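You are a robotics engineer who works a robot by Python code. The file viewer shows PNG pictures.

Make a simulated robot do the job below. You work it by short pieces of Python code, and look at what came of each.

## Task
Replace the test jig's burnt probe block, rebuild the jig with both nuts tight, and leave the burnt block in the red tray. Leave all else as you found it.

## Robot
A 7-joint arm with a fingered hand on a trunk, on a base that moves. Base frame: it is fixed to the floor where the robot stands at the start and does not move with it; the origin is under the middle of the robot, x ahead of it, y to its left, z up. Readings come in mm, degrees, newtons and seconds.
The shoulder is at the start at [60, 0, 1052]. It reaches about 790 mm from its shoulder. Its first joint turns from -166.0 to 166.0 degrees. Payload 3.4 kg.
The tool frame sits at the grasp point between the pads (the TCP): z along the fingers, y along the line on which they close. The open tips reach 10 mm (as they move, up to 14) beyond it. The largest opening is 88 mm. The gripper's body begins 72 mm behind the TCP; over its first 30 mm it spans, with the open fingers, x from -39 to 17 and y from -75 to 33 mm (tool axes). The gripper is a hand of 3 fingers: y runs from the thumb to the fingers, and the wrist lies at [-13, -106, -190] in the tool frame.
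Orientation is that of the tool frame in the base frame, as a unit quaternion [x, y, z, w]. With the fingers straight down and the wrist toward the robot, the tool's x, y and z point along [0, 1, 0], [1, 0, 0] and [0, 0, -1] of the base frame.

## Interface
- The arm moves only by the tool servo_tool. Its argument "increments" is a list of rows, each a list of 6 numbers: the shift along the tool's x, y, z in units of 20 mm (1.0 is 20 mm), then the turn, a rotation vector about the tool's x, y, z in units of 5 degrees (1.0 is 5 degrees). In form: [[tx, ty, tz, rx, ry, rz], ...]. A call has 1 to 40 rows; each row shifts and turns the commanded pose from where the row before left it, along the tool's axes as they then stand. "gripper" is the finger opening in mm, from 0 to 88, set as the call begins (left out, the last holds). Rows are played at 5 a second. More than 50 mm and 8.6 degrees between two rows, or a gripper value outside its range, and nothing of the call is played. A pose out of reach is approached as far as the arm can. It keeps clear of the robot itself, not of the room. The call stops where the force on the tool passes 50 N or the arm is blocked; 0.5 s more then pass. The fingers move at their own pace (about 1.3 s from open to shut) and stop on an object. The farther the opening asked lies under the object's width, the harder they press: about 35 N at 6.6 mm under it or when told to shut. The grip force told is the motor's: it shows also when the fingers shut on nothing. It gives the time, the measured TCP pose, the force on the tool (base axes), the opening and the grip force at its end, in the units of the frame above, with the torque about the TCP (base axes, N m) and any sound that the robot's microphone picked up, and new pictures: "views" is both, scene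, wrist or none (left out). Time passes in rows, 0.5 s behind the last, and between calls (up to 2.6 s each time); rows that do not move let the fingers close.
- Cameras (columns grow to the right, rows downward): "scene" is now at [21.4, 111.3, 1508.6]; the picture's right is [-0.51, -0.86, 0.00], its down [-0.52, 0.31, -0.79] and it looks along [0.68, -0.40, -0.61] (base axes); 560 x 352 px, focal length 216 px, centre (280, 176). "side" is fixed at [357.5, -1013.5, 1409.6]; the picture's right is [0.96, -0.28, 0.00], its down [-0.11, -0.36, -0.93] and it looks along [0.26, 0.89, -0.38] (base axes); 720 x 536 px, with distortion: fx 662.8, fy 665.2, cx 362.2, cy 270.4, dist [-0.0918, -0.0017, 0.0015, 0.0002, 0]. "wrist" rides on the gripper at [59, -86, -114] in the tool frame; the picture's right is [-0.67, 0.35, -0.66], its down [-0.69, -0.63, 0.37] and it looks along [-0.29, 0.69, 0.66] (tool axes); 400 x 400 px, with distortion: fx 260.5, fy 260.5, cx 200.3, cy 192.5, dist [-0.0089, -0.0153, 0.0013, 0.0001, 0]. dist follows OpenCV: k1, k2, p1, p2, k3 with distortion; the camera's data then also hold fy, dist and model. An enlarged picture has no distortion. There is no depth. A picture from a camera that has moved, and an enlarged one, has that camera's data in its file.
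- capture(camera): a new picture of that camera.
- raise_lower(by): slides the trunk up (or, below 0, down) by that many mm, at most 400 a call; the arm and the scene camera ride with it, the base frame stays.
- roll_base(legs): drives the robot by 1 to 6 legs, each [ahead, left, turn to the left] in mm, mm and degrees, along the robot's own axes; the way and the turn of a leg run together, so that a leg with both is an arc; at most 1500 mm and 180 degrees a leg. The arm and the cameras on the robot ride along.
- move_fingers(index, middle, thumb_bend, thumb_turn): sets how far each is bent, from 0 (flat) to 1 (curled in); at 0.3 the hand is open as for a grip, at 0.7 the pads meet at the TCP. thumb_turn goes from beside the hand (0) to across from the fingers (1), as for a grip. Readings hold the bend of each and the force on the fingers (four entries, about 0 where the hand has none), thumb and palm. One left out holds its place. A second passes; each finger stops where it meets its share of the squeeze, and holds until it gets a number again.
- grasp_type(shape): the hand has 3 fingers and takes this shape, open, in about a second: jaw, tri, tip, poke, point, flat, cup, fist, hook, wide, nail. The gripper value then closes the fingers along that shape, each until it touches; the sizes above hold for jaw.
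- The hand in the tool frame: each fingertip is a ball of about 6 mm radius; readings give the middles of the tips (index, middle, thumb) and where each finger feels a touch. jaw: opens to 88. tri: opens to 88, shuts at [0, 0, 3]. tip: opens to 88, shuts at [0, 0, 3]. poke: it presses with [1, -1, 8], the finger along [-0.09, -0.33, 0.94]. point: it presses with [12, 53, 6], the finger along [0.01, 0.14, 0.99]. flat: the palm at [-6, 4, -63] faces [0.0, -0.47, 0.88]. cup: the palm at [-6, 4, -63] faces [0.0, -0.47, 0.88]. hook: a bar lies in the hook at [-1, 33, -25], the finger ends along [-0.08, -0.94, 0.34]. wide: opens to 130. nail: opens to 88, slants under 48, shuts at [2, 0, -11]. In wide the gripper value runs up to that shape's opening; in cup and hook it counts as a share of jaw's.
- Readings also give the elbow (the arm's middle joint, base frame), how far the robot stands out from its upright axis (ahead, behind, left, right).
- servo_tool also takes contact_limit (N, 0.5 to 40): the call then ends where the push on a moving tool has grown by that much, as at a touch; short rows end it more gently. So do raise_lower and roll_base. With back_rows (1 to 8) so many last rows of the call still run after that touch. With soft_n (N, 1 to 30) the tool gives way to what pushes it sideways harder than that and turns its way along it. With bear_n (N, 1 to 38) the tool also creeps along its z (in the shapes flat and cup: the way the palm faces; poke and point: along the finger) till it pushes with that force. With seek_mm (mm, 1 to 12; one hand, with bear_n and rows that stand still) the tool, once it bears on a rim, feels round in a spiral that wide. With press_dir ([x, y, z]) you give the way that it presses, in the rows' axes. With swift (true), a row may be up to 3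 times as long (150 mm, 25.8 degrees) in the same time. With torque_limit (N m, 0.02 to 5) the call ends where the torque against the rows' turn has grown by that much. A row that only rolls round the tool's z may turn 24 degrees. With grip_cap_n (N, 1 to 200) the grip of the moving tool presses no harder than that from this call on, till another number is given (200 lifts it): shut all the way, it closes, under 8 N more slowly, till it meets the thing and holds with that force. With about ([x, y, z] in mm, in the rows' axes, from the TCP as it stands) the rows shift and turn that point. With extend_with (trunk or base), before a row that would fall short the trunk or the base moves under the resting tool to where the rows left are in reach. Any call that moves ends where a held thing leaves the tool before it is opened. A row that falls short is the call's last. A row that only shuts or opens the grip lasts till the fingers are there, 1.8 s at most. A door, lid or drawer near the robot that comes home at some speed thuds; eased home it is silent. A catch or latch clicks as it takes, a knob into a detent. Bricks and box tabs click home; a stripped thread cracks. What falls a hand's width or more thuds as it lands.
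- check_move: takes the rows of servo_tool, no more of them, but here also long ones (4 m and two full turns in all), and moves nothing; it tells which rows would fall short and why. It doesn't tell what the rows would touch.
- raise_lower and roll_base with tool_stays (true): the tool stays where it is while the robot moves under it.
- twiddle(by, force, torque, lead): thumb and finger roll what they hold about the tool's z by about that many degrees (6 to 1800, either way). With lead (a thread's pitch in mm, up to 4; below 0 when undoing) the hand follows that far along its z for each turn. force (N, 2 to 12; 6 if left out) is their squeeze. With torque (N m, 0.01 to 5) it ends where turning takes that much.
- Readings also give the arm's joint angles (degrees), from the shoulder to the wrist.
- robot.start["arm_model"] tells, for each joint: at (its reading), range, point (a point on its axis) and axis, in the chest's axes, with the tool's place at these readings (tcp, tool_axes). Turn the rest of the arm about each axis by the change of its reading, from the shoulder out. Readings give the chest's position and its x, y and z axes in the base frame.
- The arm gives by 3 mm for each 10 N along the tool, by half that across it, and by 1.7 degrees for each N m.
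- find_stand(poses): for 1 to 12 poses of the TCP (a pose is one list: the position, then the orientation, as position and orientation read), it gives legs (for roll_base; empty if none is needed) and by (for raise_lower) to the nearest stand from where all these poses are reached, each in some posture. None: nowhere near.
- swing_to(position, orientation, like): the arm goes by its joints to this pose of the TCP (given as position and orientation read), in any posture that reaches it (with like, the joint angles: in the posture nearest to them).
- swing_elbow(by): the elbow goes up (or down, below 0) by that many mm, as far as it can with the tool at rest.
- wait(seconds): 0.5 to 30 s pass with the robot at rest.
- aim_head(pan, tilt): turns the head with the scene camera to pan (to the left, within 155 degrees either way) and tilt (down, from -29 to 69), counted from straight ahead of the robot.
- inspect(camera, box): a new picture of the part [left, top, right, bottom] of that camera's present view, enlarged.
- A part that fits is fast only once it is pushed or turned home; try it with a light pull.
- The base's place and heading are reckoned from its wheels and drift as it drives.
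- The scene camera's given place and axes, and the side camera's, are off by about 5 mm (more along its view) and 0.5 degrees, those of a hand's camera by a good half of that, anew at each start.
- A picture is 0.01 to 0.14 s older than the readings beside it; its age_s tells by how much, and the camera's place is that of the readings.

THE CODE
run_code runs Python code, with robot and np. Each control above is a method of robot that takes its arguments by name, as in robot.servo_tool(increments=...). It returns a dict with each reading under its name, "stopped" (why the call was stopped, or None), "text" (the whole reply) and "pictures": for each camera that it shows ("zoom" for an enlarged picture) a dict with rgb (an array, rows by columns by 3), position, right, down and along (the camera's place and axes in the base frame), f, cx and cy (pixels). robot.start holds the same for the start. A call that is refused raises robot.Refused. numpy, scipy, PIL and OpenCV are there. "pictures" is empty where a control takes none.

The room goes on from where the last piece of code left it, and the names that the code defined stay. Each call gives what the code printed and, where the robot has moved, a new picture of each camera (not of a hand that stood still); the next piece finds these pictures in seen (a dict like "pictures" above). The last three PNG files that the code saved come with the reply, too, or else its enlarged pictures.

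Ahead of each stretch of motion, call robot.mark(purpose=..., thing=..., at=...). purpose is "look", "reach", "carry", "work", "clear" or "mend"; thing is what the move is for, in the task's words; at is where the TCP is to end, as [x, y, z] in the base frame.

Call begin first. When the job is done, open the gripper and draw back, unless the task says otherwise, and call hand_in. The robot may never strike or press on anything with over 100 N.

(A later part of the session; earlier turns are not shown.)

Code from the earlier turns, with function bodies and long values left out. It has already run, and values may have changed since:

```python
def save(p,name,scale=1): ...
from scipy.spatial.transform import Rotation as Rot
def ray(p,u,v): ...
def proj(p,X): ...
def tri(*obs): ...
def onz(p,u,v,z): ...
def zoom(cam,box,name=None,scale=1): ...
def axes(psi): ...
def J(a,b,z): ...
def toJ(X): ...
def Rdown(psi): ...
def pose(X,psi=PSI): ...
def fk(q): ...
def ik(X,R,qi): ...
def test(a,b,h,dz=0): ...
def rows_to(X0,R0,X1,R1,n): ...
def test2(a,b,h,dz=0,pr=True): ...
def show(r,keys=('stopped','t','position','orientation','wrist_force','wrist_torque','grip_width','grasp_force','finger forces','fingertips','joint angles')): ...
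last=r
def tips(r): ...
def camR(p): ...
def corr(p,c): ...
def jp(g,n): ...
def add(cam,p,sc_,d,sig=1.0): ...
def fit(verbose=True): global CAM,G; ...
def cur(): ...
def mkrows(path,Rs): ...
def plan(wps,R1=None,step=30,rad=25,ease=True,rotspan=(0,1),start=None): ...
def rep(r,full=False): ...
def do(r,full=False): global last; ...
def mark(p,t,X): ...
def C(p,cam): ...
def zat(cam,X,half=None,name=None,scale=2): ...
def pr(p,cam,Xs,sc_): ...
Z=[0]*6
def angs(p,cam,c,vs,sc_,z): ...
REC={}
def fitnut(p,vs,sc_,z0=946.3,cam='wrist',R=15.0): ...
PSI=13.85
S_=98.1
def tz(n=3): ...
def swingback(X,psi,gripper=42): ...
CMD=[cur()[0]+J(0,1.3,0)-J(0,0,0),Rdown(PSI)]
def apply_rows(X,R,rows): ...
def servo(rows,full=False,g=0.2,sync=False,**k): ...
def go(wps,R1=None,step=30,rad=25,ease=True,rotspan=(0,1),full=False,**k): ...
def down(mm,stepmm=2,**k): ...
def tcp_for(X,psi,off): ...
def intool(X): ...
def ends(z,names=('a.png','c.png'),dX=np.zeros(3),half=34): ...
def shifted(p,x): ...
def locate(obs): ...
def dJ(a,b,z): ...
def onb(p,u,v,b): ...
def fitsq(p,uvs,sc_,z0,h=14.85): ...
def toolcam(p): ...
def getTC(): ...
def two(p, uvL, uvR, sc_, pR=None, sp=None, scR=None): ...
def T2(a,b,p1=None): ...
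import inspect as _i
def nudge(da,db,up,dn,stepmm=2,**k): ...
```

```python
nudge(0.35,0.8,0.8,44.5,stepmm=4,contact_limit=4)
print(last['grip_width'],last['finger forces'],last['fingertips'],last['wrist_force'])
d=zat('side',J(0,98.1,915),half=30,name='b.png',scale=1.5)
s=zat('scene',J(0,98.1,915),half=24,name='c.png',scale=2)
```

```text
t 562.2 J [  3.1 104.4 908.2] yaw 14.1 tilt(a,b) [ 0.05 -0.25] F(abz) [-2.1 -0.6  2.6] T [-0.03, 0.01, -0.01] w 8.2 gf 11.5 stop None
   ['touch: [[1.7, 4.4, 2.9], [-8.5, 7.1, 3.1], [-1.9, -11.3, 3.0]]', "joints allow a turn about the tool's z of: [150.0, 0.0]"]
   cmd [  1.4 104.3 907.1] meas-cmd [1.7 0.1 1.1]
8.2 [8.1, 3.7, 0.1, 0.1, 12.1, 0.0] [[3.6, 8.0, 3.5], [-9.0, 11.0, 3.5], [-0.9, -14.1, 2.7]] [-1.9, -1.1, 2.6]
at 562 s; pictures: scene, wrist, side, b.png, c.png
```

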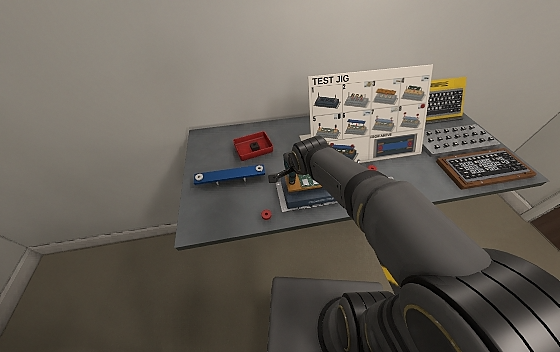

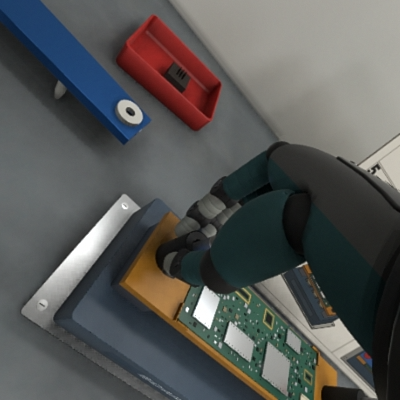

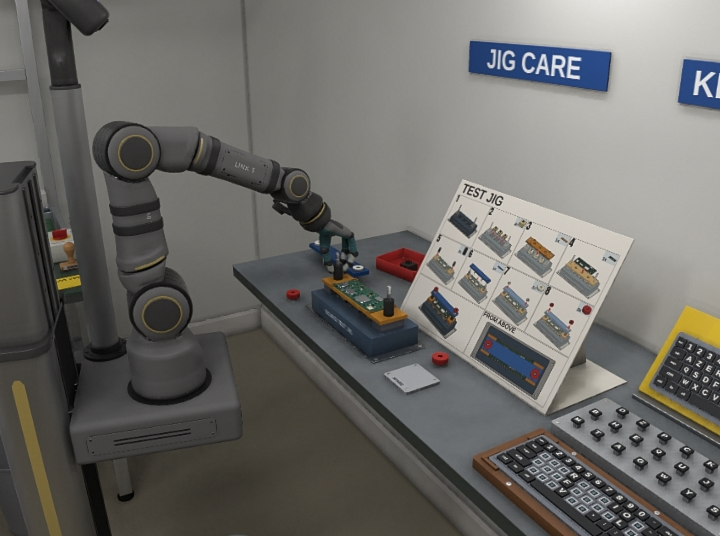

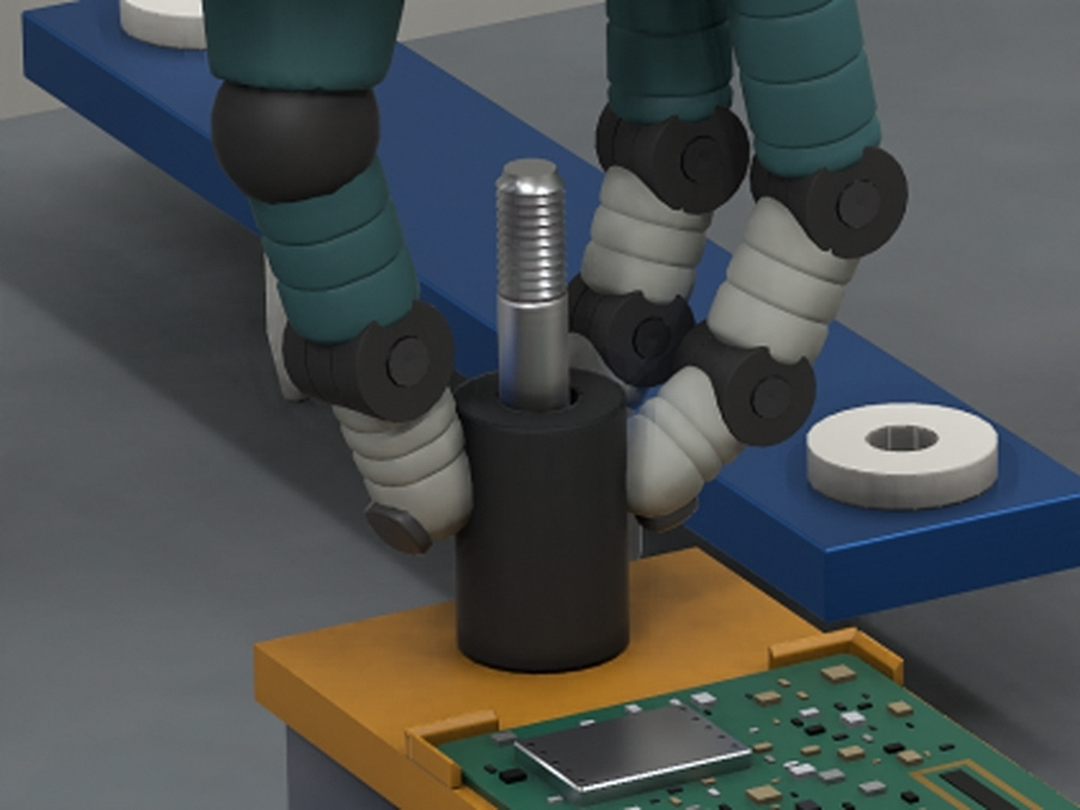

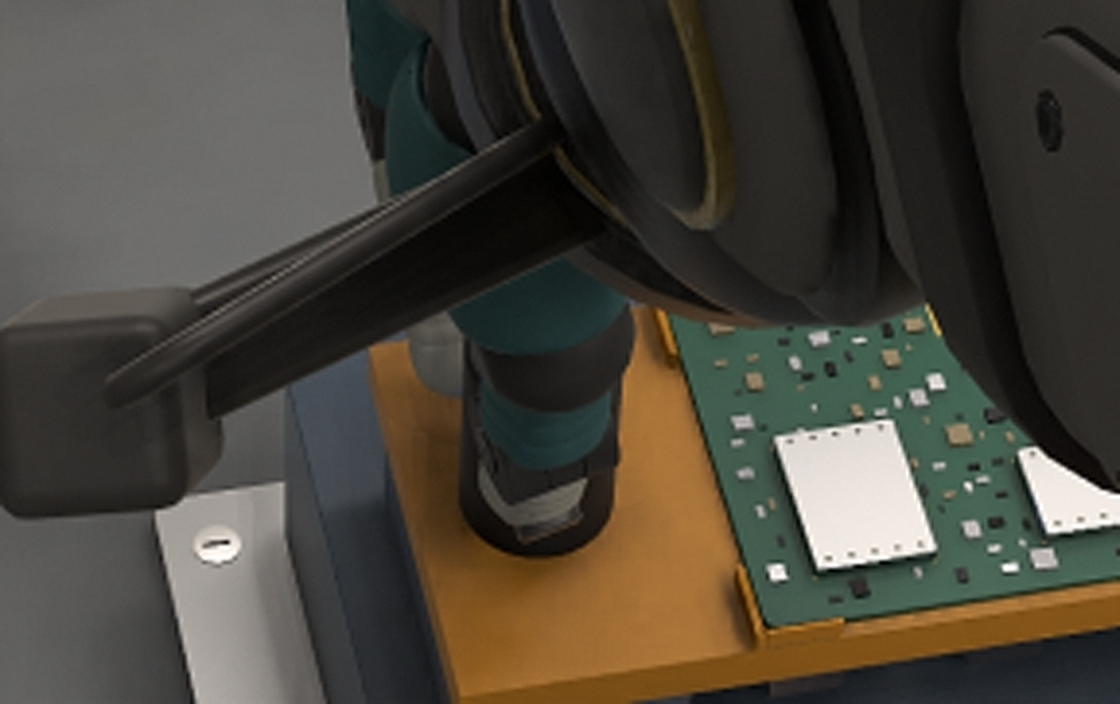

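```python
mark('clear','left spacer',J(1.4,103.5,968))
servo([Z]*2,gripper=38)
go([J(1.4,103.5,968)],step=30)
X=J(101,285,878)
mark('reach','blue bar',X)
go([J(40,175,972),J(101,285,925),X],step=35,rad=40,gripper=56)
wl=zat('wrist',J(99,285+S_,859),half=34,name='a.png',scale=2)
wr=zat('wrist',J(99,285-S_,859),half=34,name='b.png',scale=2)
d=zat('side',J(99,285,859),name='c.png',scale=1.5)
```

```text
t 563.8 J [  1.9 104.2 907. ] yaw 14.1 tilt(a,b) [ 0.05 -0.25] F(abz) [-0.3  0.1 -1.2] T [-0.05, -0.01, -0.01] w 38.7 gf 0.0 stop None
   ['mean force: [-0.27, -0.47, 0.88]', "joints allow a turn about the tool's z of: [150.0, 0.0]"]
   cmd [  1.4 104.3 907.1] meas-cmd [ 0.5 -0.1 -0.1]
t 565.0 J [  0.4 102.2 968.1] yaw 14.1 tilt(a,b) [ 0.05 -0.25] F(abz) [ 0.2 -0.1  0. ] T [0.02, 0.01, -0.03] w 38.5 gf 0.2 stop None
   ["joints allow a turn about the tool's z of: [120.0, -140.0]"]
   cmd [  1.2 103.2 968. ] meas-cmd [-0.8 -1.   0.1]
t 568.2 J [101.5 285.2 878.3] yaw 14.1 tilt(a,b) [ 0.05 -0.25] F(abz) [0.  0.1 0.1] T [-0.04, 0.01, 0.06] w 53.9 gf 0.1 stop None
   ["joints allow a turn about the tool's z of: [70.0, -110.0]"]
   cmd [101.1 285.  878.1] meas-cmd [0.4 0.2 0.2]
at 568 s; pictures: scene, wrist, side, a.png, b.png, c.png
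```

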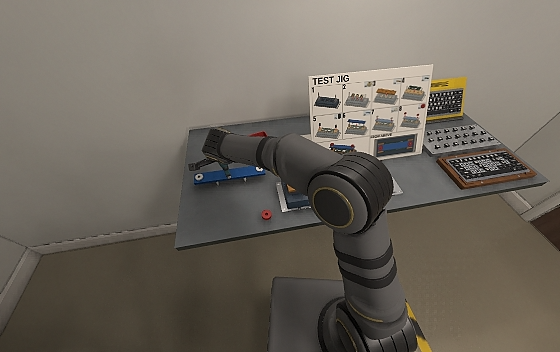

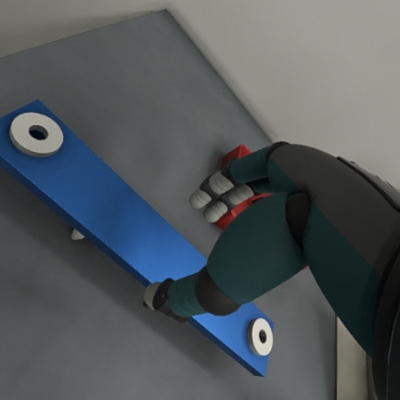

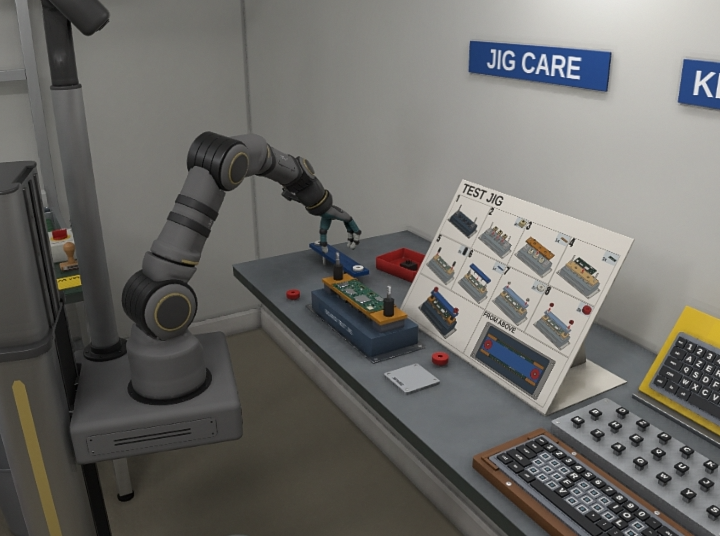

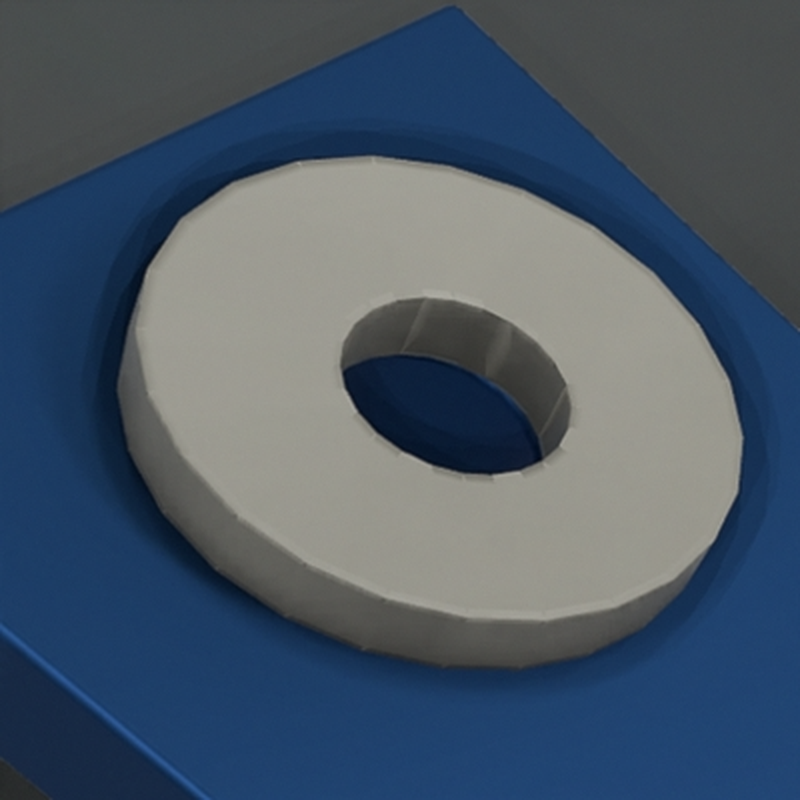

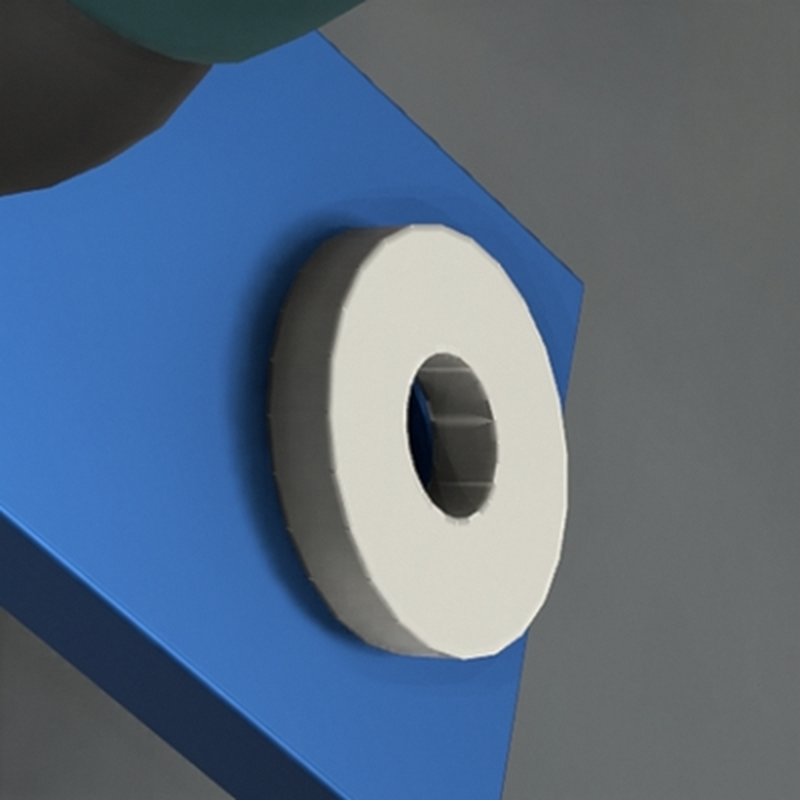

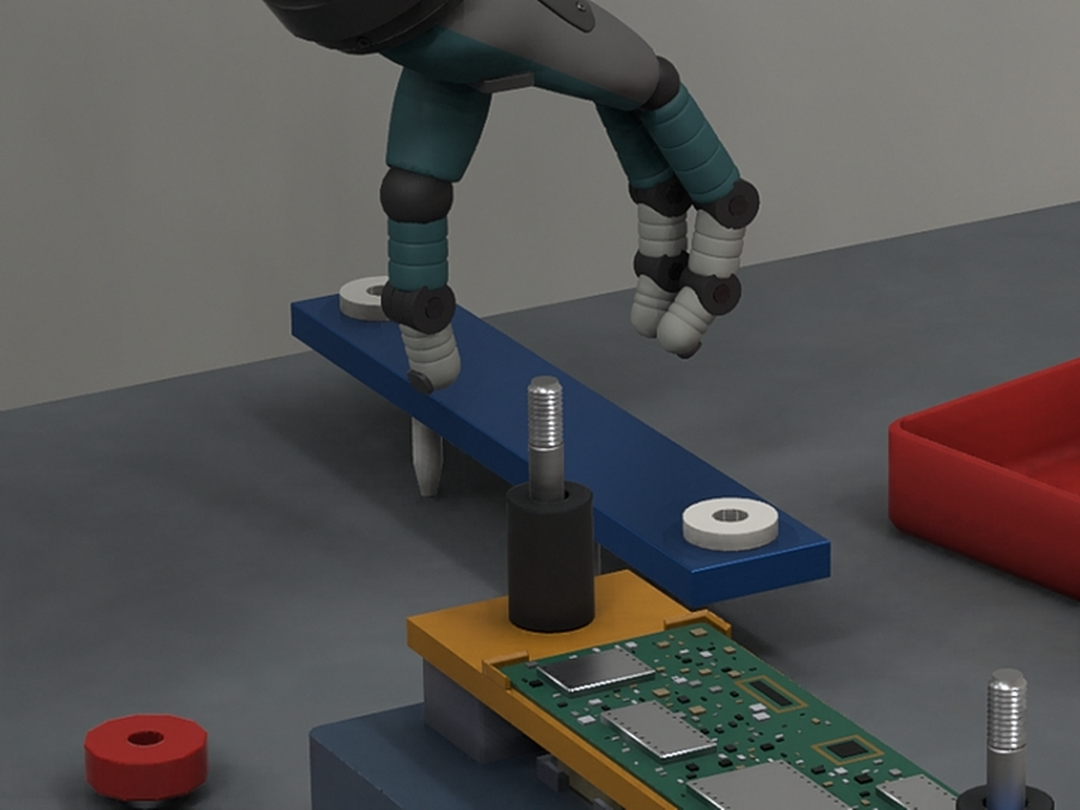

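```python
x=two(wl,(456,385),(452,436),2,pR=wr);print('washers in tool',x)
zt=cur()[0][2]-x[2];print('washer top z',zt)
cl,cr=C(wl,'wrist'),C(wr,'wrist')
WL=toJ(onz(cl,456/2,385/2,zt));WR=toJ(onz(cr,452/2,436/2,zt));print(WL,WR)
zb=zt-5
for n,c,pts in (('L',cl,[(457,7),(0,212),(800,330),(0,632),(208,798)]),('R',cr,[(585,287),(317,31),(502,798),(0,510),(348,798)])):
    print(n,[toJ(onz(c,u/2,v/2,zb))[:2] for u,v in pts])
# washer outline sizes
for u,v in [(341,360),(572,410),(425,296),(490,476)]: print(toJ(onz(cl,u/2,v/2,zt))-WL)
for u,v in [(137,330),(742,440),(375,158),(470,618)]: print(toJ(onz(cl,u/2,v/2,zt))-WL)
```

```text
washers in tool [-0.04 -0.11 17.08  0.95]
washer top z 861.2199999999999
[100.2 381.9 861.2] [ 98.1 184.3 861.2]
L [array([119.8, 398.6]), array([ 94.5, 399.1]), array([119.7, 377.3]), array([ 79.7, 384.2]), array([ 79.8, 374.2])]
R [array([117.2, 167.7]), array([117.6, 198.7]), array([ 84.1, 168.1]), array([ 78. , 214.5]), array([ 77.9, 181.9])]
[-3.   3.4  0. ]
[ 3.2 -3.5  0. ]
[2.5 4.  0. ]
[-2.4 -4.1  0. ]
[-8.6  8.5  0. ]
[ 8.5 -8.7  0. ]
[ 6.2 10.3  0. ]
[-8.5 -8.6  0. ]
at 568 s; pictures: none, as the robot has not moved
```

```python
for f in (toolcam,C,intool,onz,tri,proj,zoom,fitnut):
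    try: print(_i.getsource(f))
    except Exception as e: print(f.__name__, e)
print(intool(J(*WL)),intool(J(*WR)))
print(two(cl,(456,385),(452,436),2,pR=cr))
print({k:(np.round(toJ(v),1) if np.shape(v)==(3,) else v) for k,v in REC.items()})
```

```text
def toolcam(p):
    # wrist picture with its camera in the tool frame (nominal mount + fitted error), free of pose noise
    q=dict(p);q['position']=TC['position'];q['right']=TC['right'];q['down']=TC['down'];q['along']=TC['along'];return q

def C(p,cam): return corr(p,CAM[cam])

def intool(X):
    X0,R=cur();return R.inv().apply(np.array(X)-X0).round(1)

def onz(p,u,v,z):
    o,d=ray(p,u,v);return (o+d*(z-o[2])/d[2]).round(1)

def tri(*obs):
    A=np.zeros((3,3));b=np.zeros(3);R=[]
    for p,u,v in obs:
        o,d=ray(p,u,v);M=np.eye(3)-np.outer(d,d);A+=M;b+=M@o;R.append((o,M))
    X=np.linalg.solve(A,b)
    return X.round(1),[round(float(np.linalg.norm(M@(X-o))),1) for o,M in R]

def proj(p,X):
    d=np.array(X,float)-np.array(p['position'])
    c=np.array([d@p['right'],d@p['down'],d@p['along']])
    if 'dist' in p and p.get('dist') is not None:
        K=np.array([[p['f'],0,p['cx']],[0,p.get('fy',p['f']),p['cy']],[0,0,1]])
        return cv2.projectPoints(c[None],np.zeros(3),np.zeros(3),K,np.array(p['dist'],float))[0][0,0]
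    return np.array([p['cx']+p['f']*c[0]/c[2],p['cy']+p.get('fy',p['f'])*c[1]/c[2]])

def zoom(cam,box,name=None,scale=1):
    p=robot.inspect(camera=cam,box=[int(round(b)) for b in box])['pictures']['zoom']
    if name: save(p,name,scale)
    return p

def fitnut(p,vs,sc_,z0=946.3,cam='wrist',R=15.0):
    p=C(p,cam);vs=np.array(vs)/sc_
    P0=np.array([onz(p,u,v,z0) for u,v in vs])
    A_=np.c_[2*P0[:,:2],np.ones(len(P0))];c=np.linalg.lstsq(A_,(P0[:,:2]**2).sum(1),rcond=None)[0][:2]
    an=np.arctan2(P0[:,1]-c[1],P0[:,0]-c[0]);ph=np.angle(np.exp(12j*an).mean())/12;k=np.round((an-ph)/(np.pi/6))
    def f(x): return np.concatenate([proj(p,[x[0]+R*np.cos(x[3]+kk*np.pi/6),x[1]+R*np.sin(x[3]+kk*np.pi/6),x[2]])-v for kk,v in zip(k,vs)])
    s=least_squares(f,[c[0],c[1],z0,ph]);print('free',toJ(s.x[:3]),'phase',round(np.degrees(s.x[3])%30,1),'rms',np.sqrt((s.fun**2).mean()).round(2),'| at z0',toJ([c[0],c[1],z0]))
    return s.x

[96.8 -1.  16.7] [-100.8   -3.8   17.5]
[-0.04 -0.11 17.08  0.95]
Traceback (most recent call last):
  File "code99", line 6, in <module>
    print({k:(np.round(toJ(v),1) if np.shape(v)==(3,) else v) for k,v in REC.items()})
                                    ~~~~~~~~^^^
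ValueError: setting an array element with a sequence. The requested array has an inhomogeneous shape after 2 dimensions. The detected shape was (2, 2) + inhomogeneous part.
at 568 s; pictures: none, as the robot has not moved
```

```python
X=J(101,285.3,854.3)
mark('reach','blue bar',X)
go([X],R1=Rdown(PSI-0.5),step=12)
servo([Z]*4,gripper=0,grip_cap_n=20)
print(last['grip_width'],last['finger forces'],last['fingertips'],last['wrist_force'])
wl=zat('wrist',J(99,283+S_,861),half=34,name='a.png',scale=2)
wr=zat('wrist',J(99,283-S_,861),half=34,name='b.png',scale=2)
d=zat('side',J(99,285,859),name='c.png',scale=1.5)
```

```text
t 569.2 J [100.2 285.3 853.8] yaw 13.6 tilt(a,b) [0.11 0.23] F(abz) [-0.5 -0.8 -1.2] T [0.02, -0.02, -0.02] w 53.9 gf 0.0 stop None
   ["joints allow a turn about the tool's z of: [80.0, -120.0]"]
   cmd [100.8 285.3 854.2] meas-cmd [-0.6  0.  -0.4]
t 571.1 J [101.  285.4 854.3] yaw 13.6 tilt(a,b) [0.02 0.16] F(abz) [-0.5  1.  -0.3] T [0.0, 0.01, 0.02] w 31.1 gf 20.3 stop None
   ['mean force: [-0.33, 0.16, -0.01]', 'touch: [[4.9, 18.5, 2.9], [-10.0, 18.5, 3.1], [-0.3, -22.6, 3.2]]', "joints allow a turn about the tool's z of: [80.0, -120.0]"]
   cmd [100.8 285.3 854.2] meas-cmd [0.2 0.1 0.1]
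31.1 [11.9, 7.3, 0.0, 0.0, 19.5, 0.0] [[4.6, 20.9, 3.0], [-9.3, 22.0, 3.5], [0.4, -25.6, 3.3]] [-0.7, 0.9, -0.3]
at 571 s; pictures: scene, wrist, side, a.png, b.png, c.png
```

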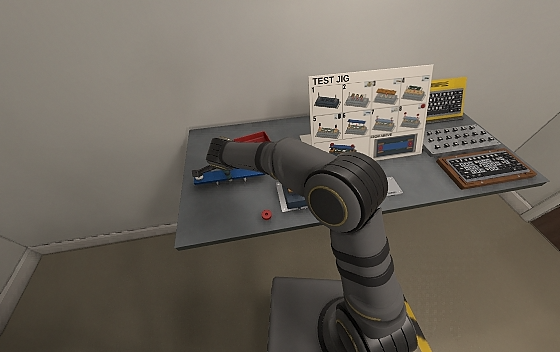

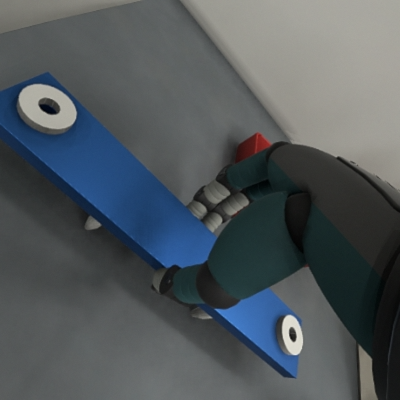

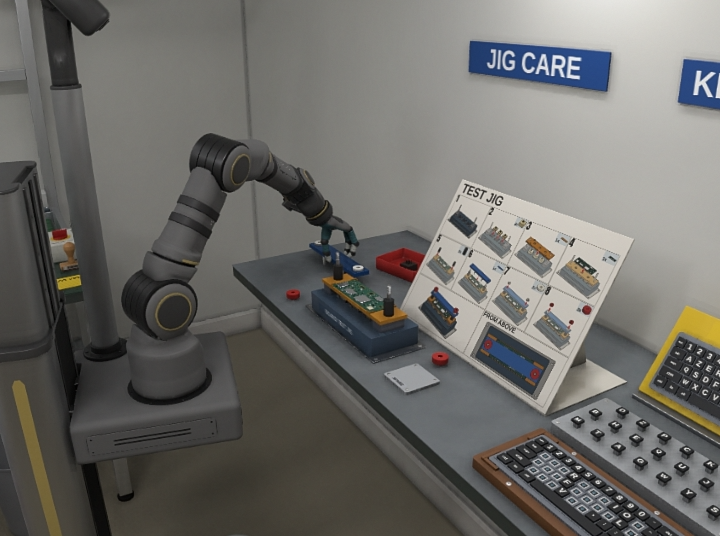

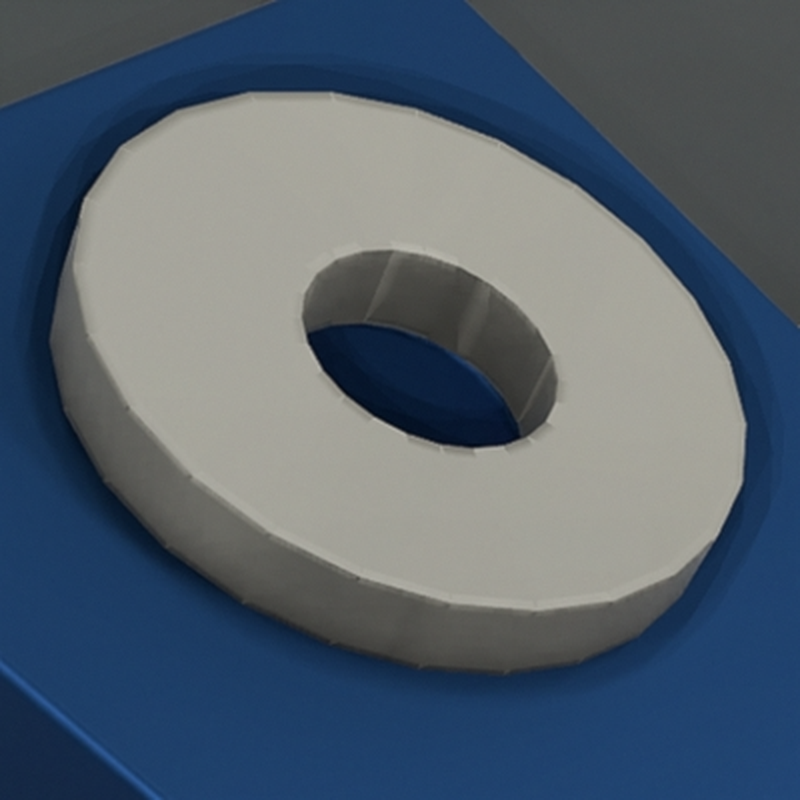

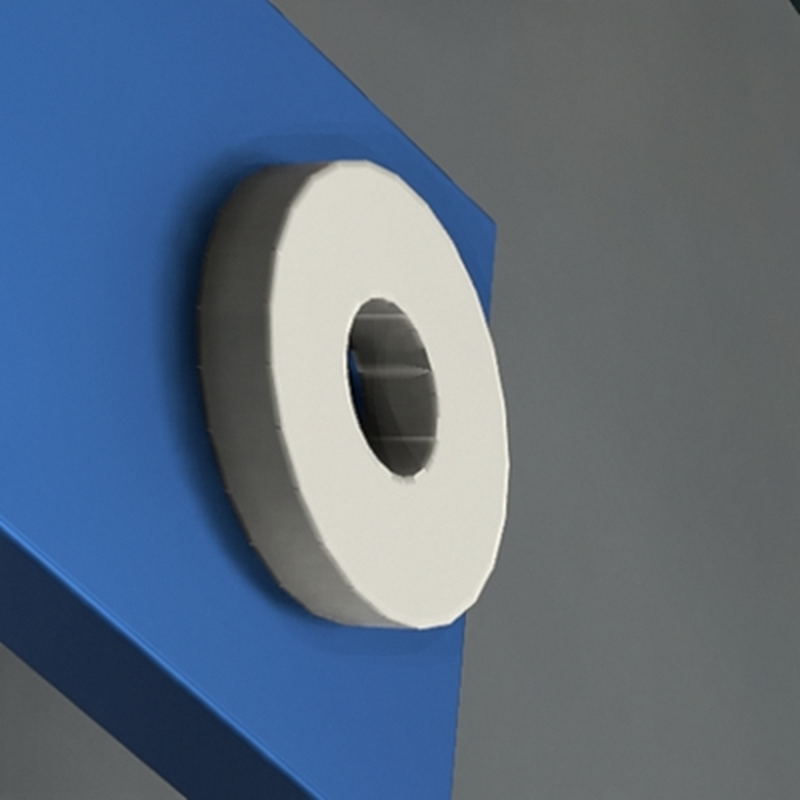

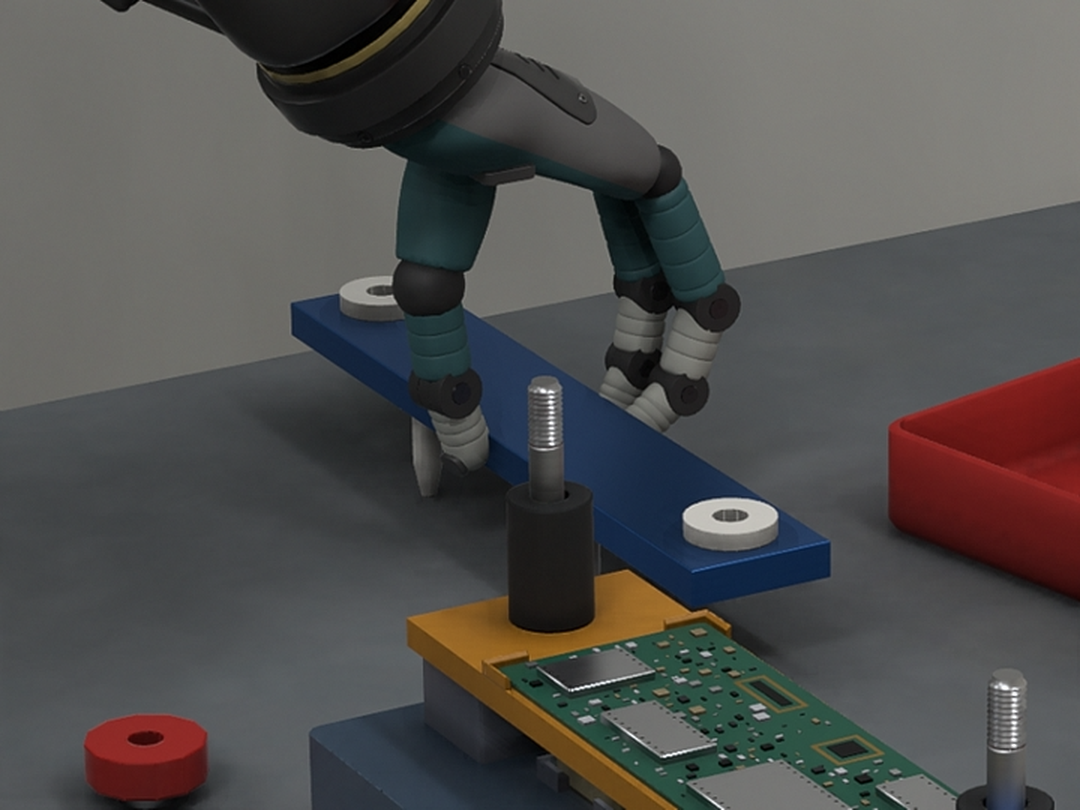

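```python
x0=two(wl,(430,350),(393,387),2,pR=wr);print('in tool, on table',x0)
REC['bar_tool0']=x0
X=J(2.2,0.6,961)
mark('carry','blue bar',X)
rows=plan([J(101,285.3,935),J(55,150,998),J(2.2,0.6,998),X],Rdown(PSI),18,35,True,(0,1),start=tuple(CMD));print(len(rows))
servo(rows,g=0.05)
print(last['grip_width'],last['finger forces'],last['fingertips'],last['wrist_force'])
wl=zat('wrist',J(0,S_,968),half=34,name='a.png',scale=2)
wr=zat('wrist',J(0,-S_,968),half=34,name='b.png',scale=2)
d=zat('side',J(0,0,950),half=60,name='c.png',scale=1.5)
```

```text
in tool, on table [-0.25 -0.27 -7.37  0.18]
35
t 578.4 J [  2.1   0.8 961.7] yaw 13.5 tilt(a,b) [-0.05  0.25] F(abz) [-0.  -0.1 -2.6] T [0.01, 0.01, 0.01] w 30.6 gf 20.2 stop None
   ['touch: [[3.5, 18.4, 2.7], [-10.6, 18.6, 2.7], [-1.0, -22.5, 1.8]]', "joints allow a turn about the tool's z of: [140.0, -130.0]"]
   cmd [  2.2   0.6 961. ] meas-cmd [-0.1  0.2  0.7]
30.6 [11.7, 7.9, 0.0, 0.0, 19.5, 0.0] [[3.7, 21.2, 2.8], [-9.2, 22.4, 3.6], [-0.6, -25.2, 2.6]] [0.0, -0.1, -2.6]
at 578 s; pictures: scene, wrist, side, a.png, b.png, c.png
```

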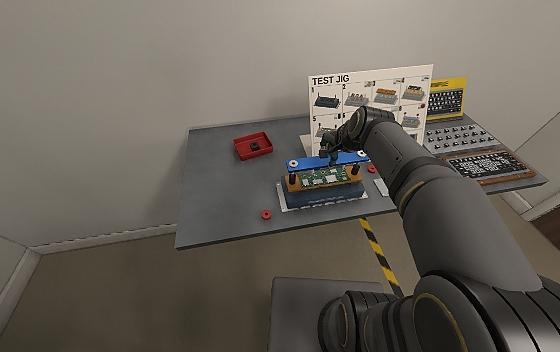

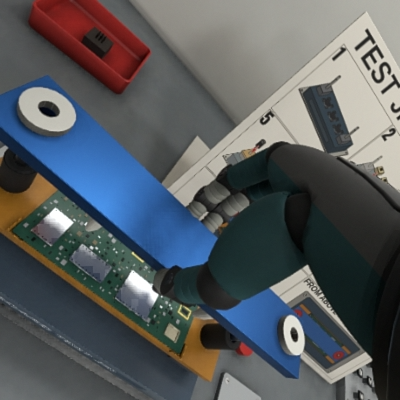

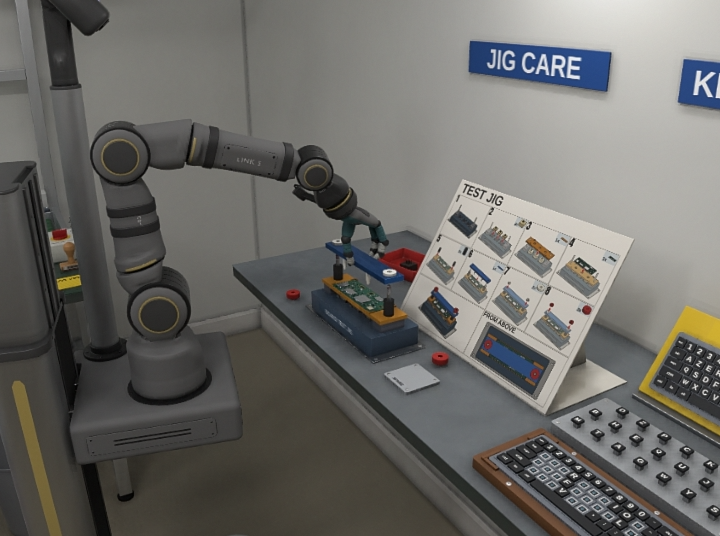

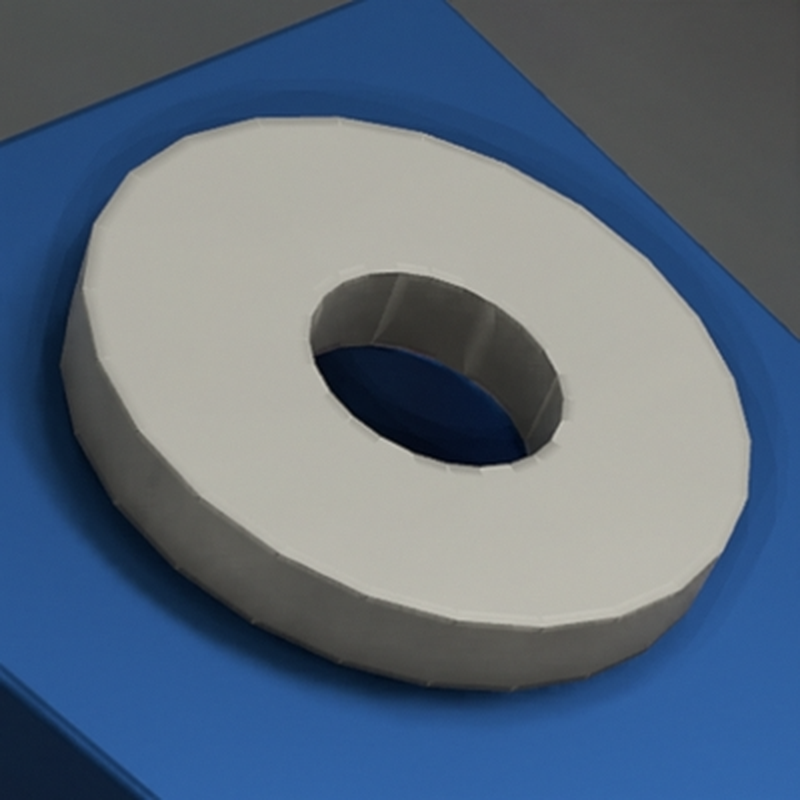

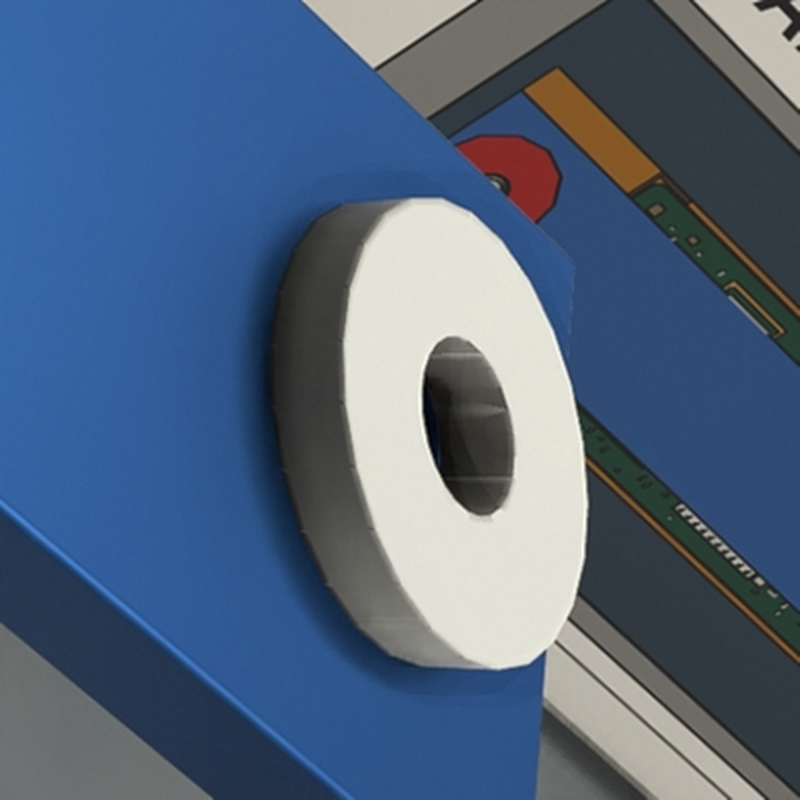

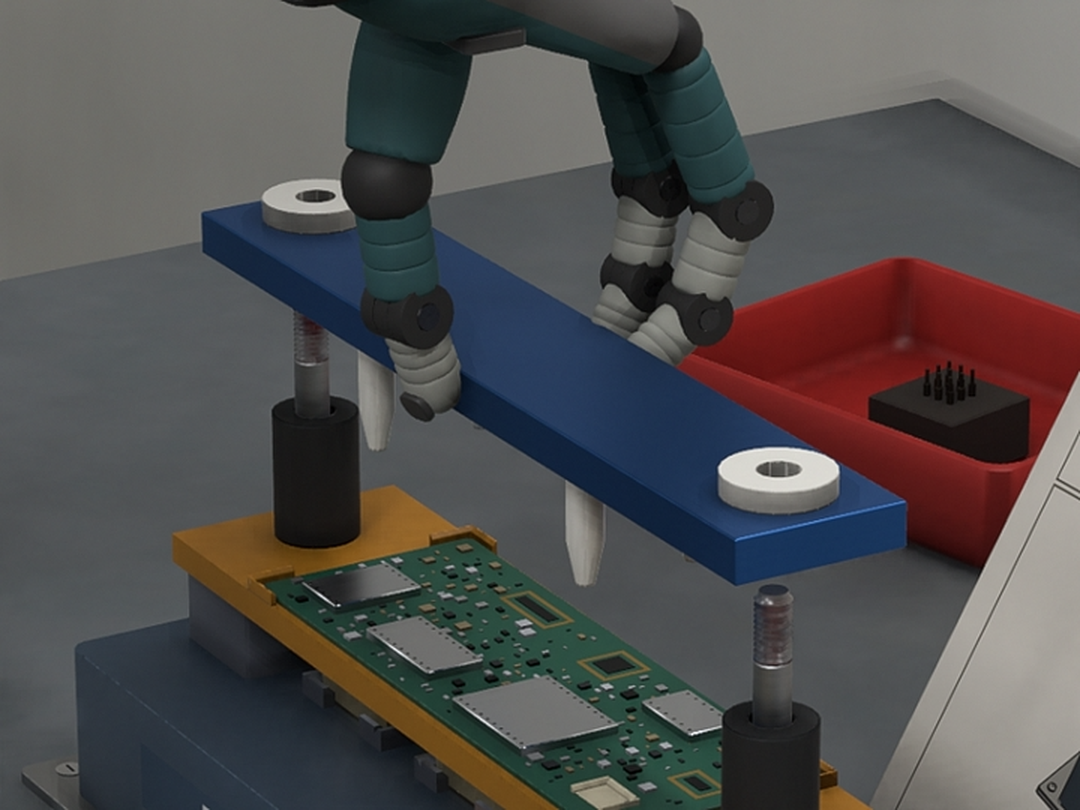

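```python
dL=zat('side',J(0,S_,945),half=25,name='a.png',scale=1.5)
sL=zat('scene',J(0,S_,945),half=24,name='b.png',scale=2)
```

```text
at 578 s; pictures: a.png, b.png
```

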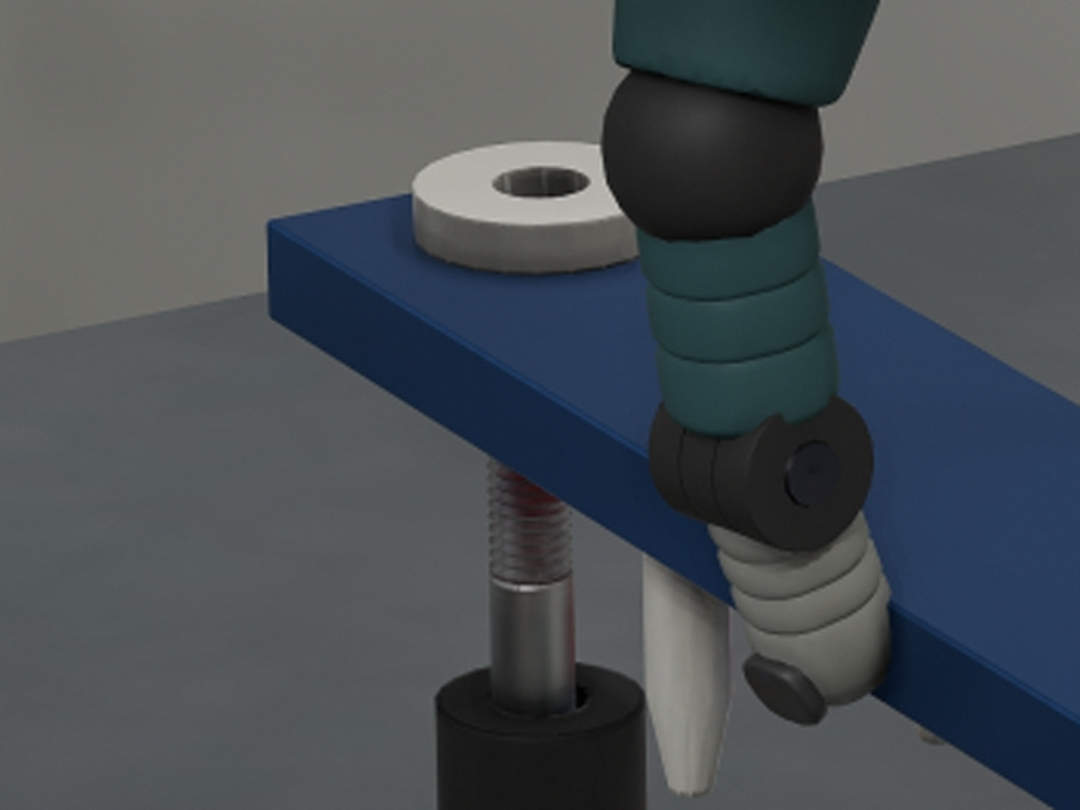

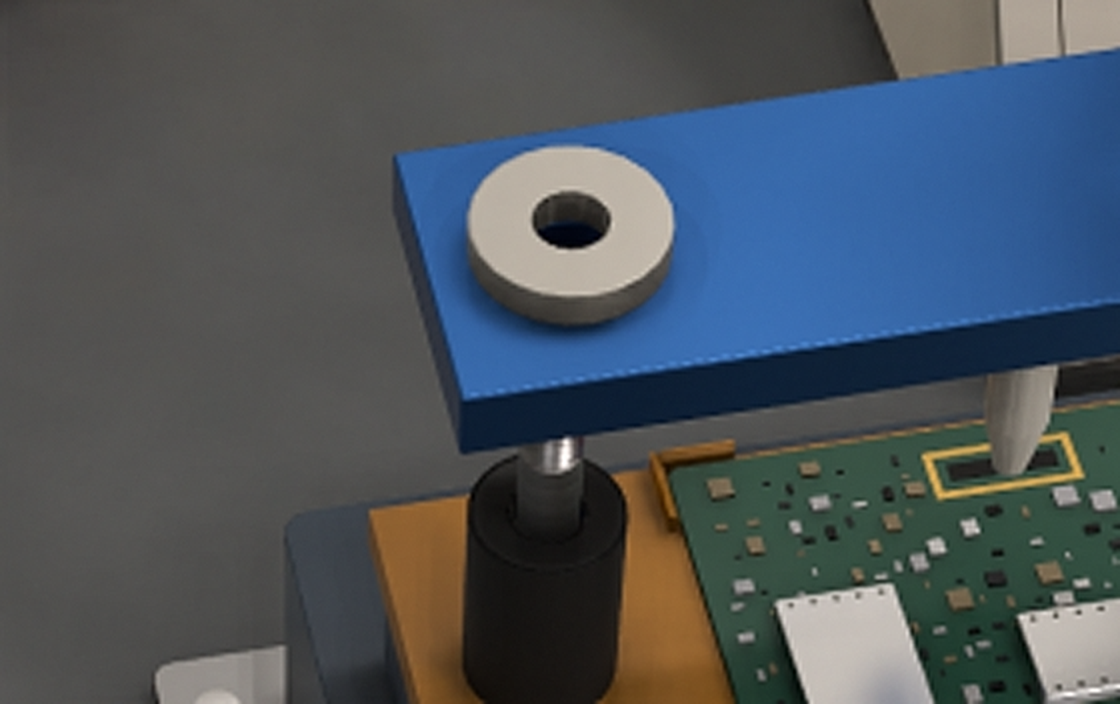

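```python
dR=zat('side',J(0,-S_,945),half=28,name='a.png',scale=1.5)
sR=zat('scene',J(0,-S_,945),half=24,name='b.png',scale=2)
```

```text
at 578 s; pictures: a.png, b.png
```

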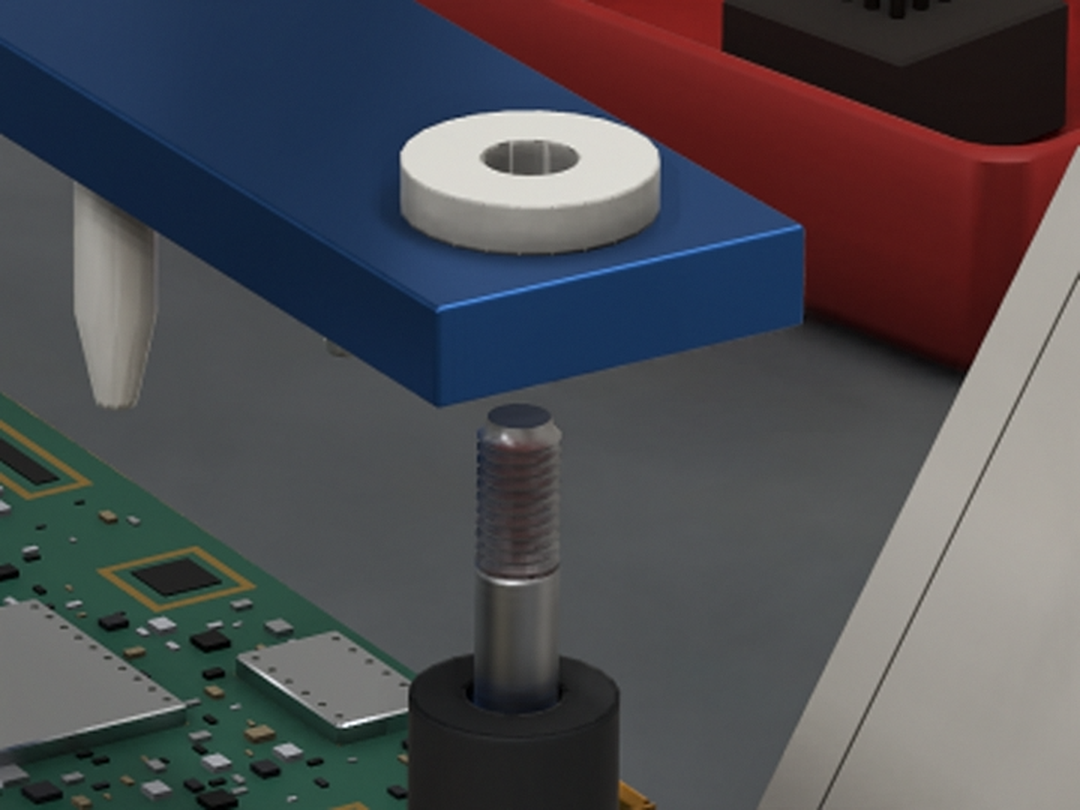

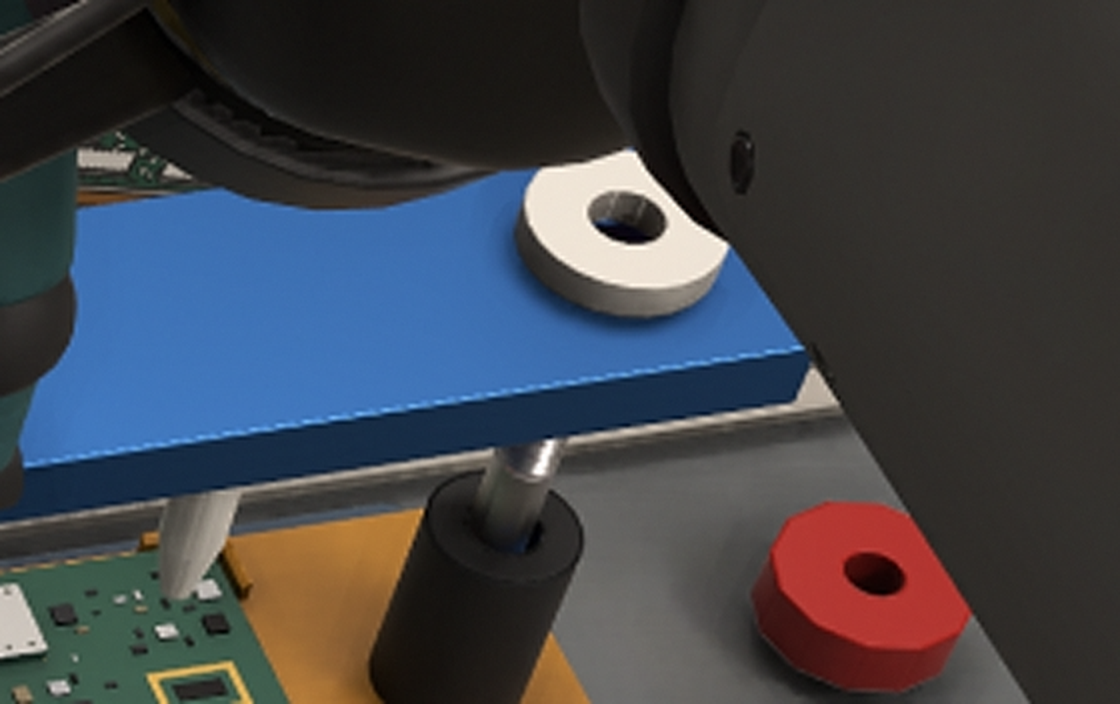

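```python
def T(d,a,s,b):
    X,e=tri((C(d,'side'),a[0]/1.5,a[1]/1.5),(C(s,'scene'),b[0]/2,b[1]/2));return toJ(X),e
def rayat(p,uv,sc_,cam,z):
    o,dd=ray(C(p,cam),uv[0]/sc_,uv[1]/sc_);return o+dd*(z-o[2])/dd[2]
def planeoff(d,a,a0,s,b,b0):
    # horizontal offset of a point (a,b) from the vertical line through (a0,b0): only bearings are used
    def brg(p,uv,sc_,cam):
        o,dd=ray(C(p,cam),uv[0]/sc_,uv[1]/sc_);n=np.array([dd[1],-dd[0]]);n/=np.linalg.norm(n);return n,n@o[:2]
    def inter(a,b):
        n1,c1=brg(d,a,1.5,'side');n2,c2=brg(s,b,2,'scene');return np.linalg.solve([n1,n2],[c1,c2])
    P,Q=inter(a,b),inter(a0,b0)
    f=lambda P:np.array([dJ(1,0,0)[:2]@(P-J(0,0,0)[:2]),dJ(0,1,0)[:2]@(P-J(0,0,0)[:2])])
    return f(P).round(2),f(Q).round(2),(f(P)-f(Q)).round(2)
print(T(dL,(541,182),sL,(571,220)),T(dL,(532,575),sL,(551,448)))
print(T(dR,(530,157),sR,(627,216)),T(dR,(517.5,566),sR,(527,455)))
print('L',planeoff(dL,(541,182),(532,575),sL,(571,220),(551,448)), planeoff(dL,(541,182),(533.5,690),sL,(571,220),(548.5,515)))
print('R',planeoff(dR,(530,157),(519.5,416),sR,(627,216),(527,455)), planeoff(dR,(530,157),(516,690),sR,(627,216),(503,520)))
print(two(wl,(436,368),(469,425),2,pR=wr))
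```

```text
(array([  0.5,  97.7, 968.2]), [0.2, 0.2]) (array([ -0.6,  98.7, 928.8]), [0.3, 0.3])
(array([ -2.3, -98.2, 970.7]), [0.3, 0.3]) (array([ -2.4, -97.4, 929.2]), [0.2, 0.2])
L (array([ 0.31, 97.72]), array([-0.72, 98.79]), array([ 1.03, -1.07])) (array([ 0.31, 97.72]), array([-0.84, 98.63]), array([ 1.15, -0.91]))
R (array([ -2.32, -98.07]), array([ -2.48, -97.21]), array([ 0.16, -0.86])) (array([ -2.32, -98.07]), array([ -2.53, -97.42]), array([ 0.21, -0.65]))
[-1.29 -0.83 -7.83 -0.41]
at 578 s; pictures: none, as the robot has not moved
```

```python
mark('carry','blue bar',J(1.7,1.4,924))
Ry=Rot.from_rotvec([0,0,np.radians(0.26)])*CMD[1]
go([CMD[0]+dJ(-0.45,0.85,-7)],R1=Ry,step=2.5,ease=False,contact_limit=2.5,g=0)
dL=zat('side',J(0,S_,945),half=25);sL=zat('scene',J(0,S_,945),half=24)
dR=zat('side',J(0,-S_,945),half=28);sR=zat('scene',J(0,-S_,945),half=24)
save(dL,'a.png',1.5);save(sL,'b.png',2)
```

```text
t 579.7 J [  3.9   1.6 954.4] yaw 13.9 tilt(a,b) [0.11 0.23] F(abz) [ 0.3  0.2 -2.9] T [0.0, 0.02, -0.02] w 30.6 gf 19.9 stop None
   ['touch: [[4.5, 17.9, 3.2], [-10.0, 18.8, 3.2], [-1.0, -22.6, 1.9]]', "joints allow a turn about the tool's z of: [140.0, -140.0]"]
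   cmd [  1.8   1.5 954. ] meas-cmd [2.1 0.1 0.4]
at 580 s; pictures: scene, wrist, side, a.png, b.png
```

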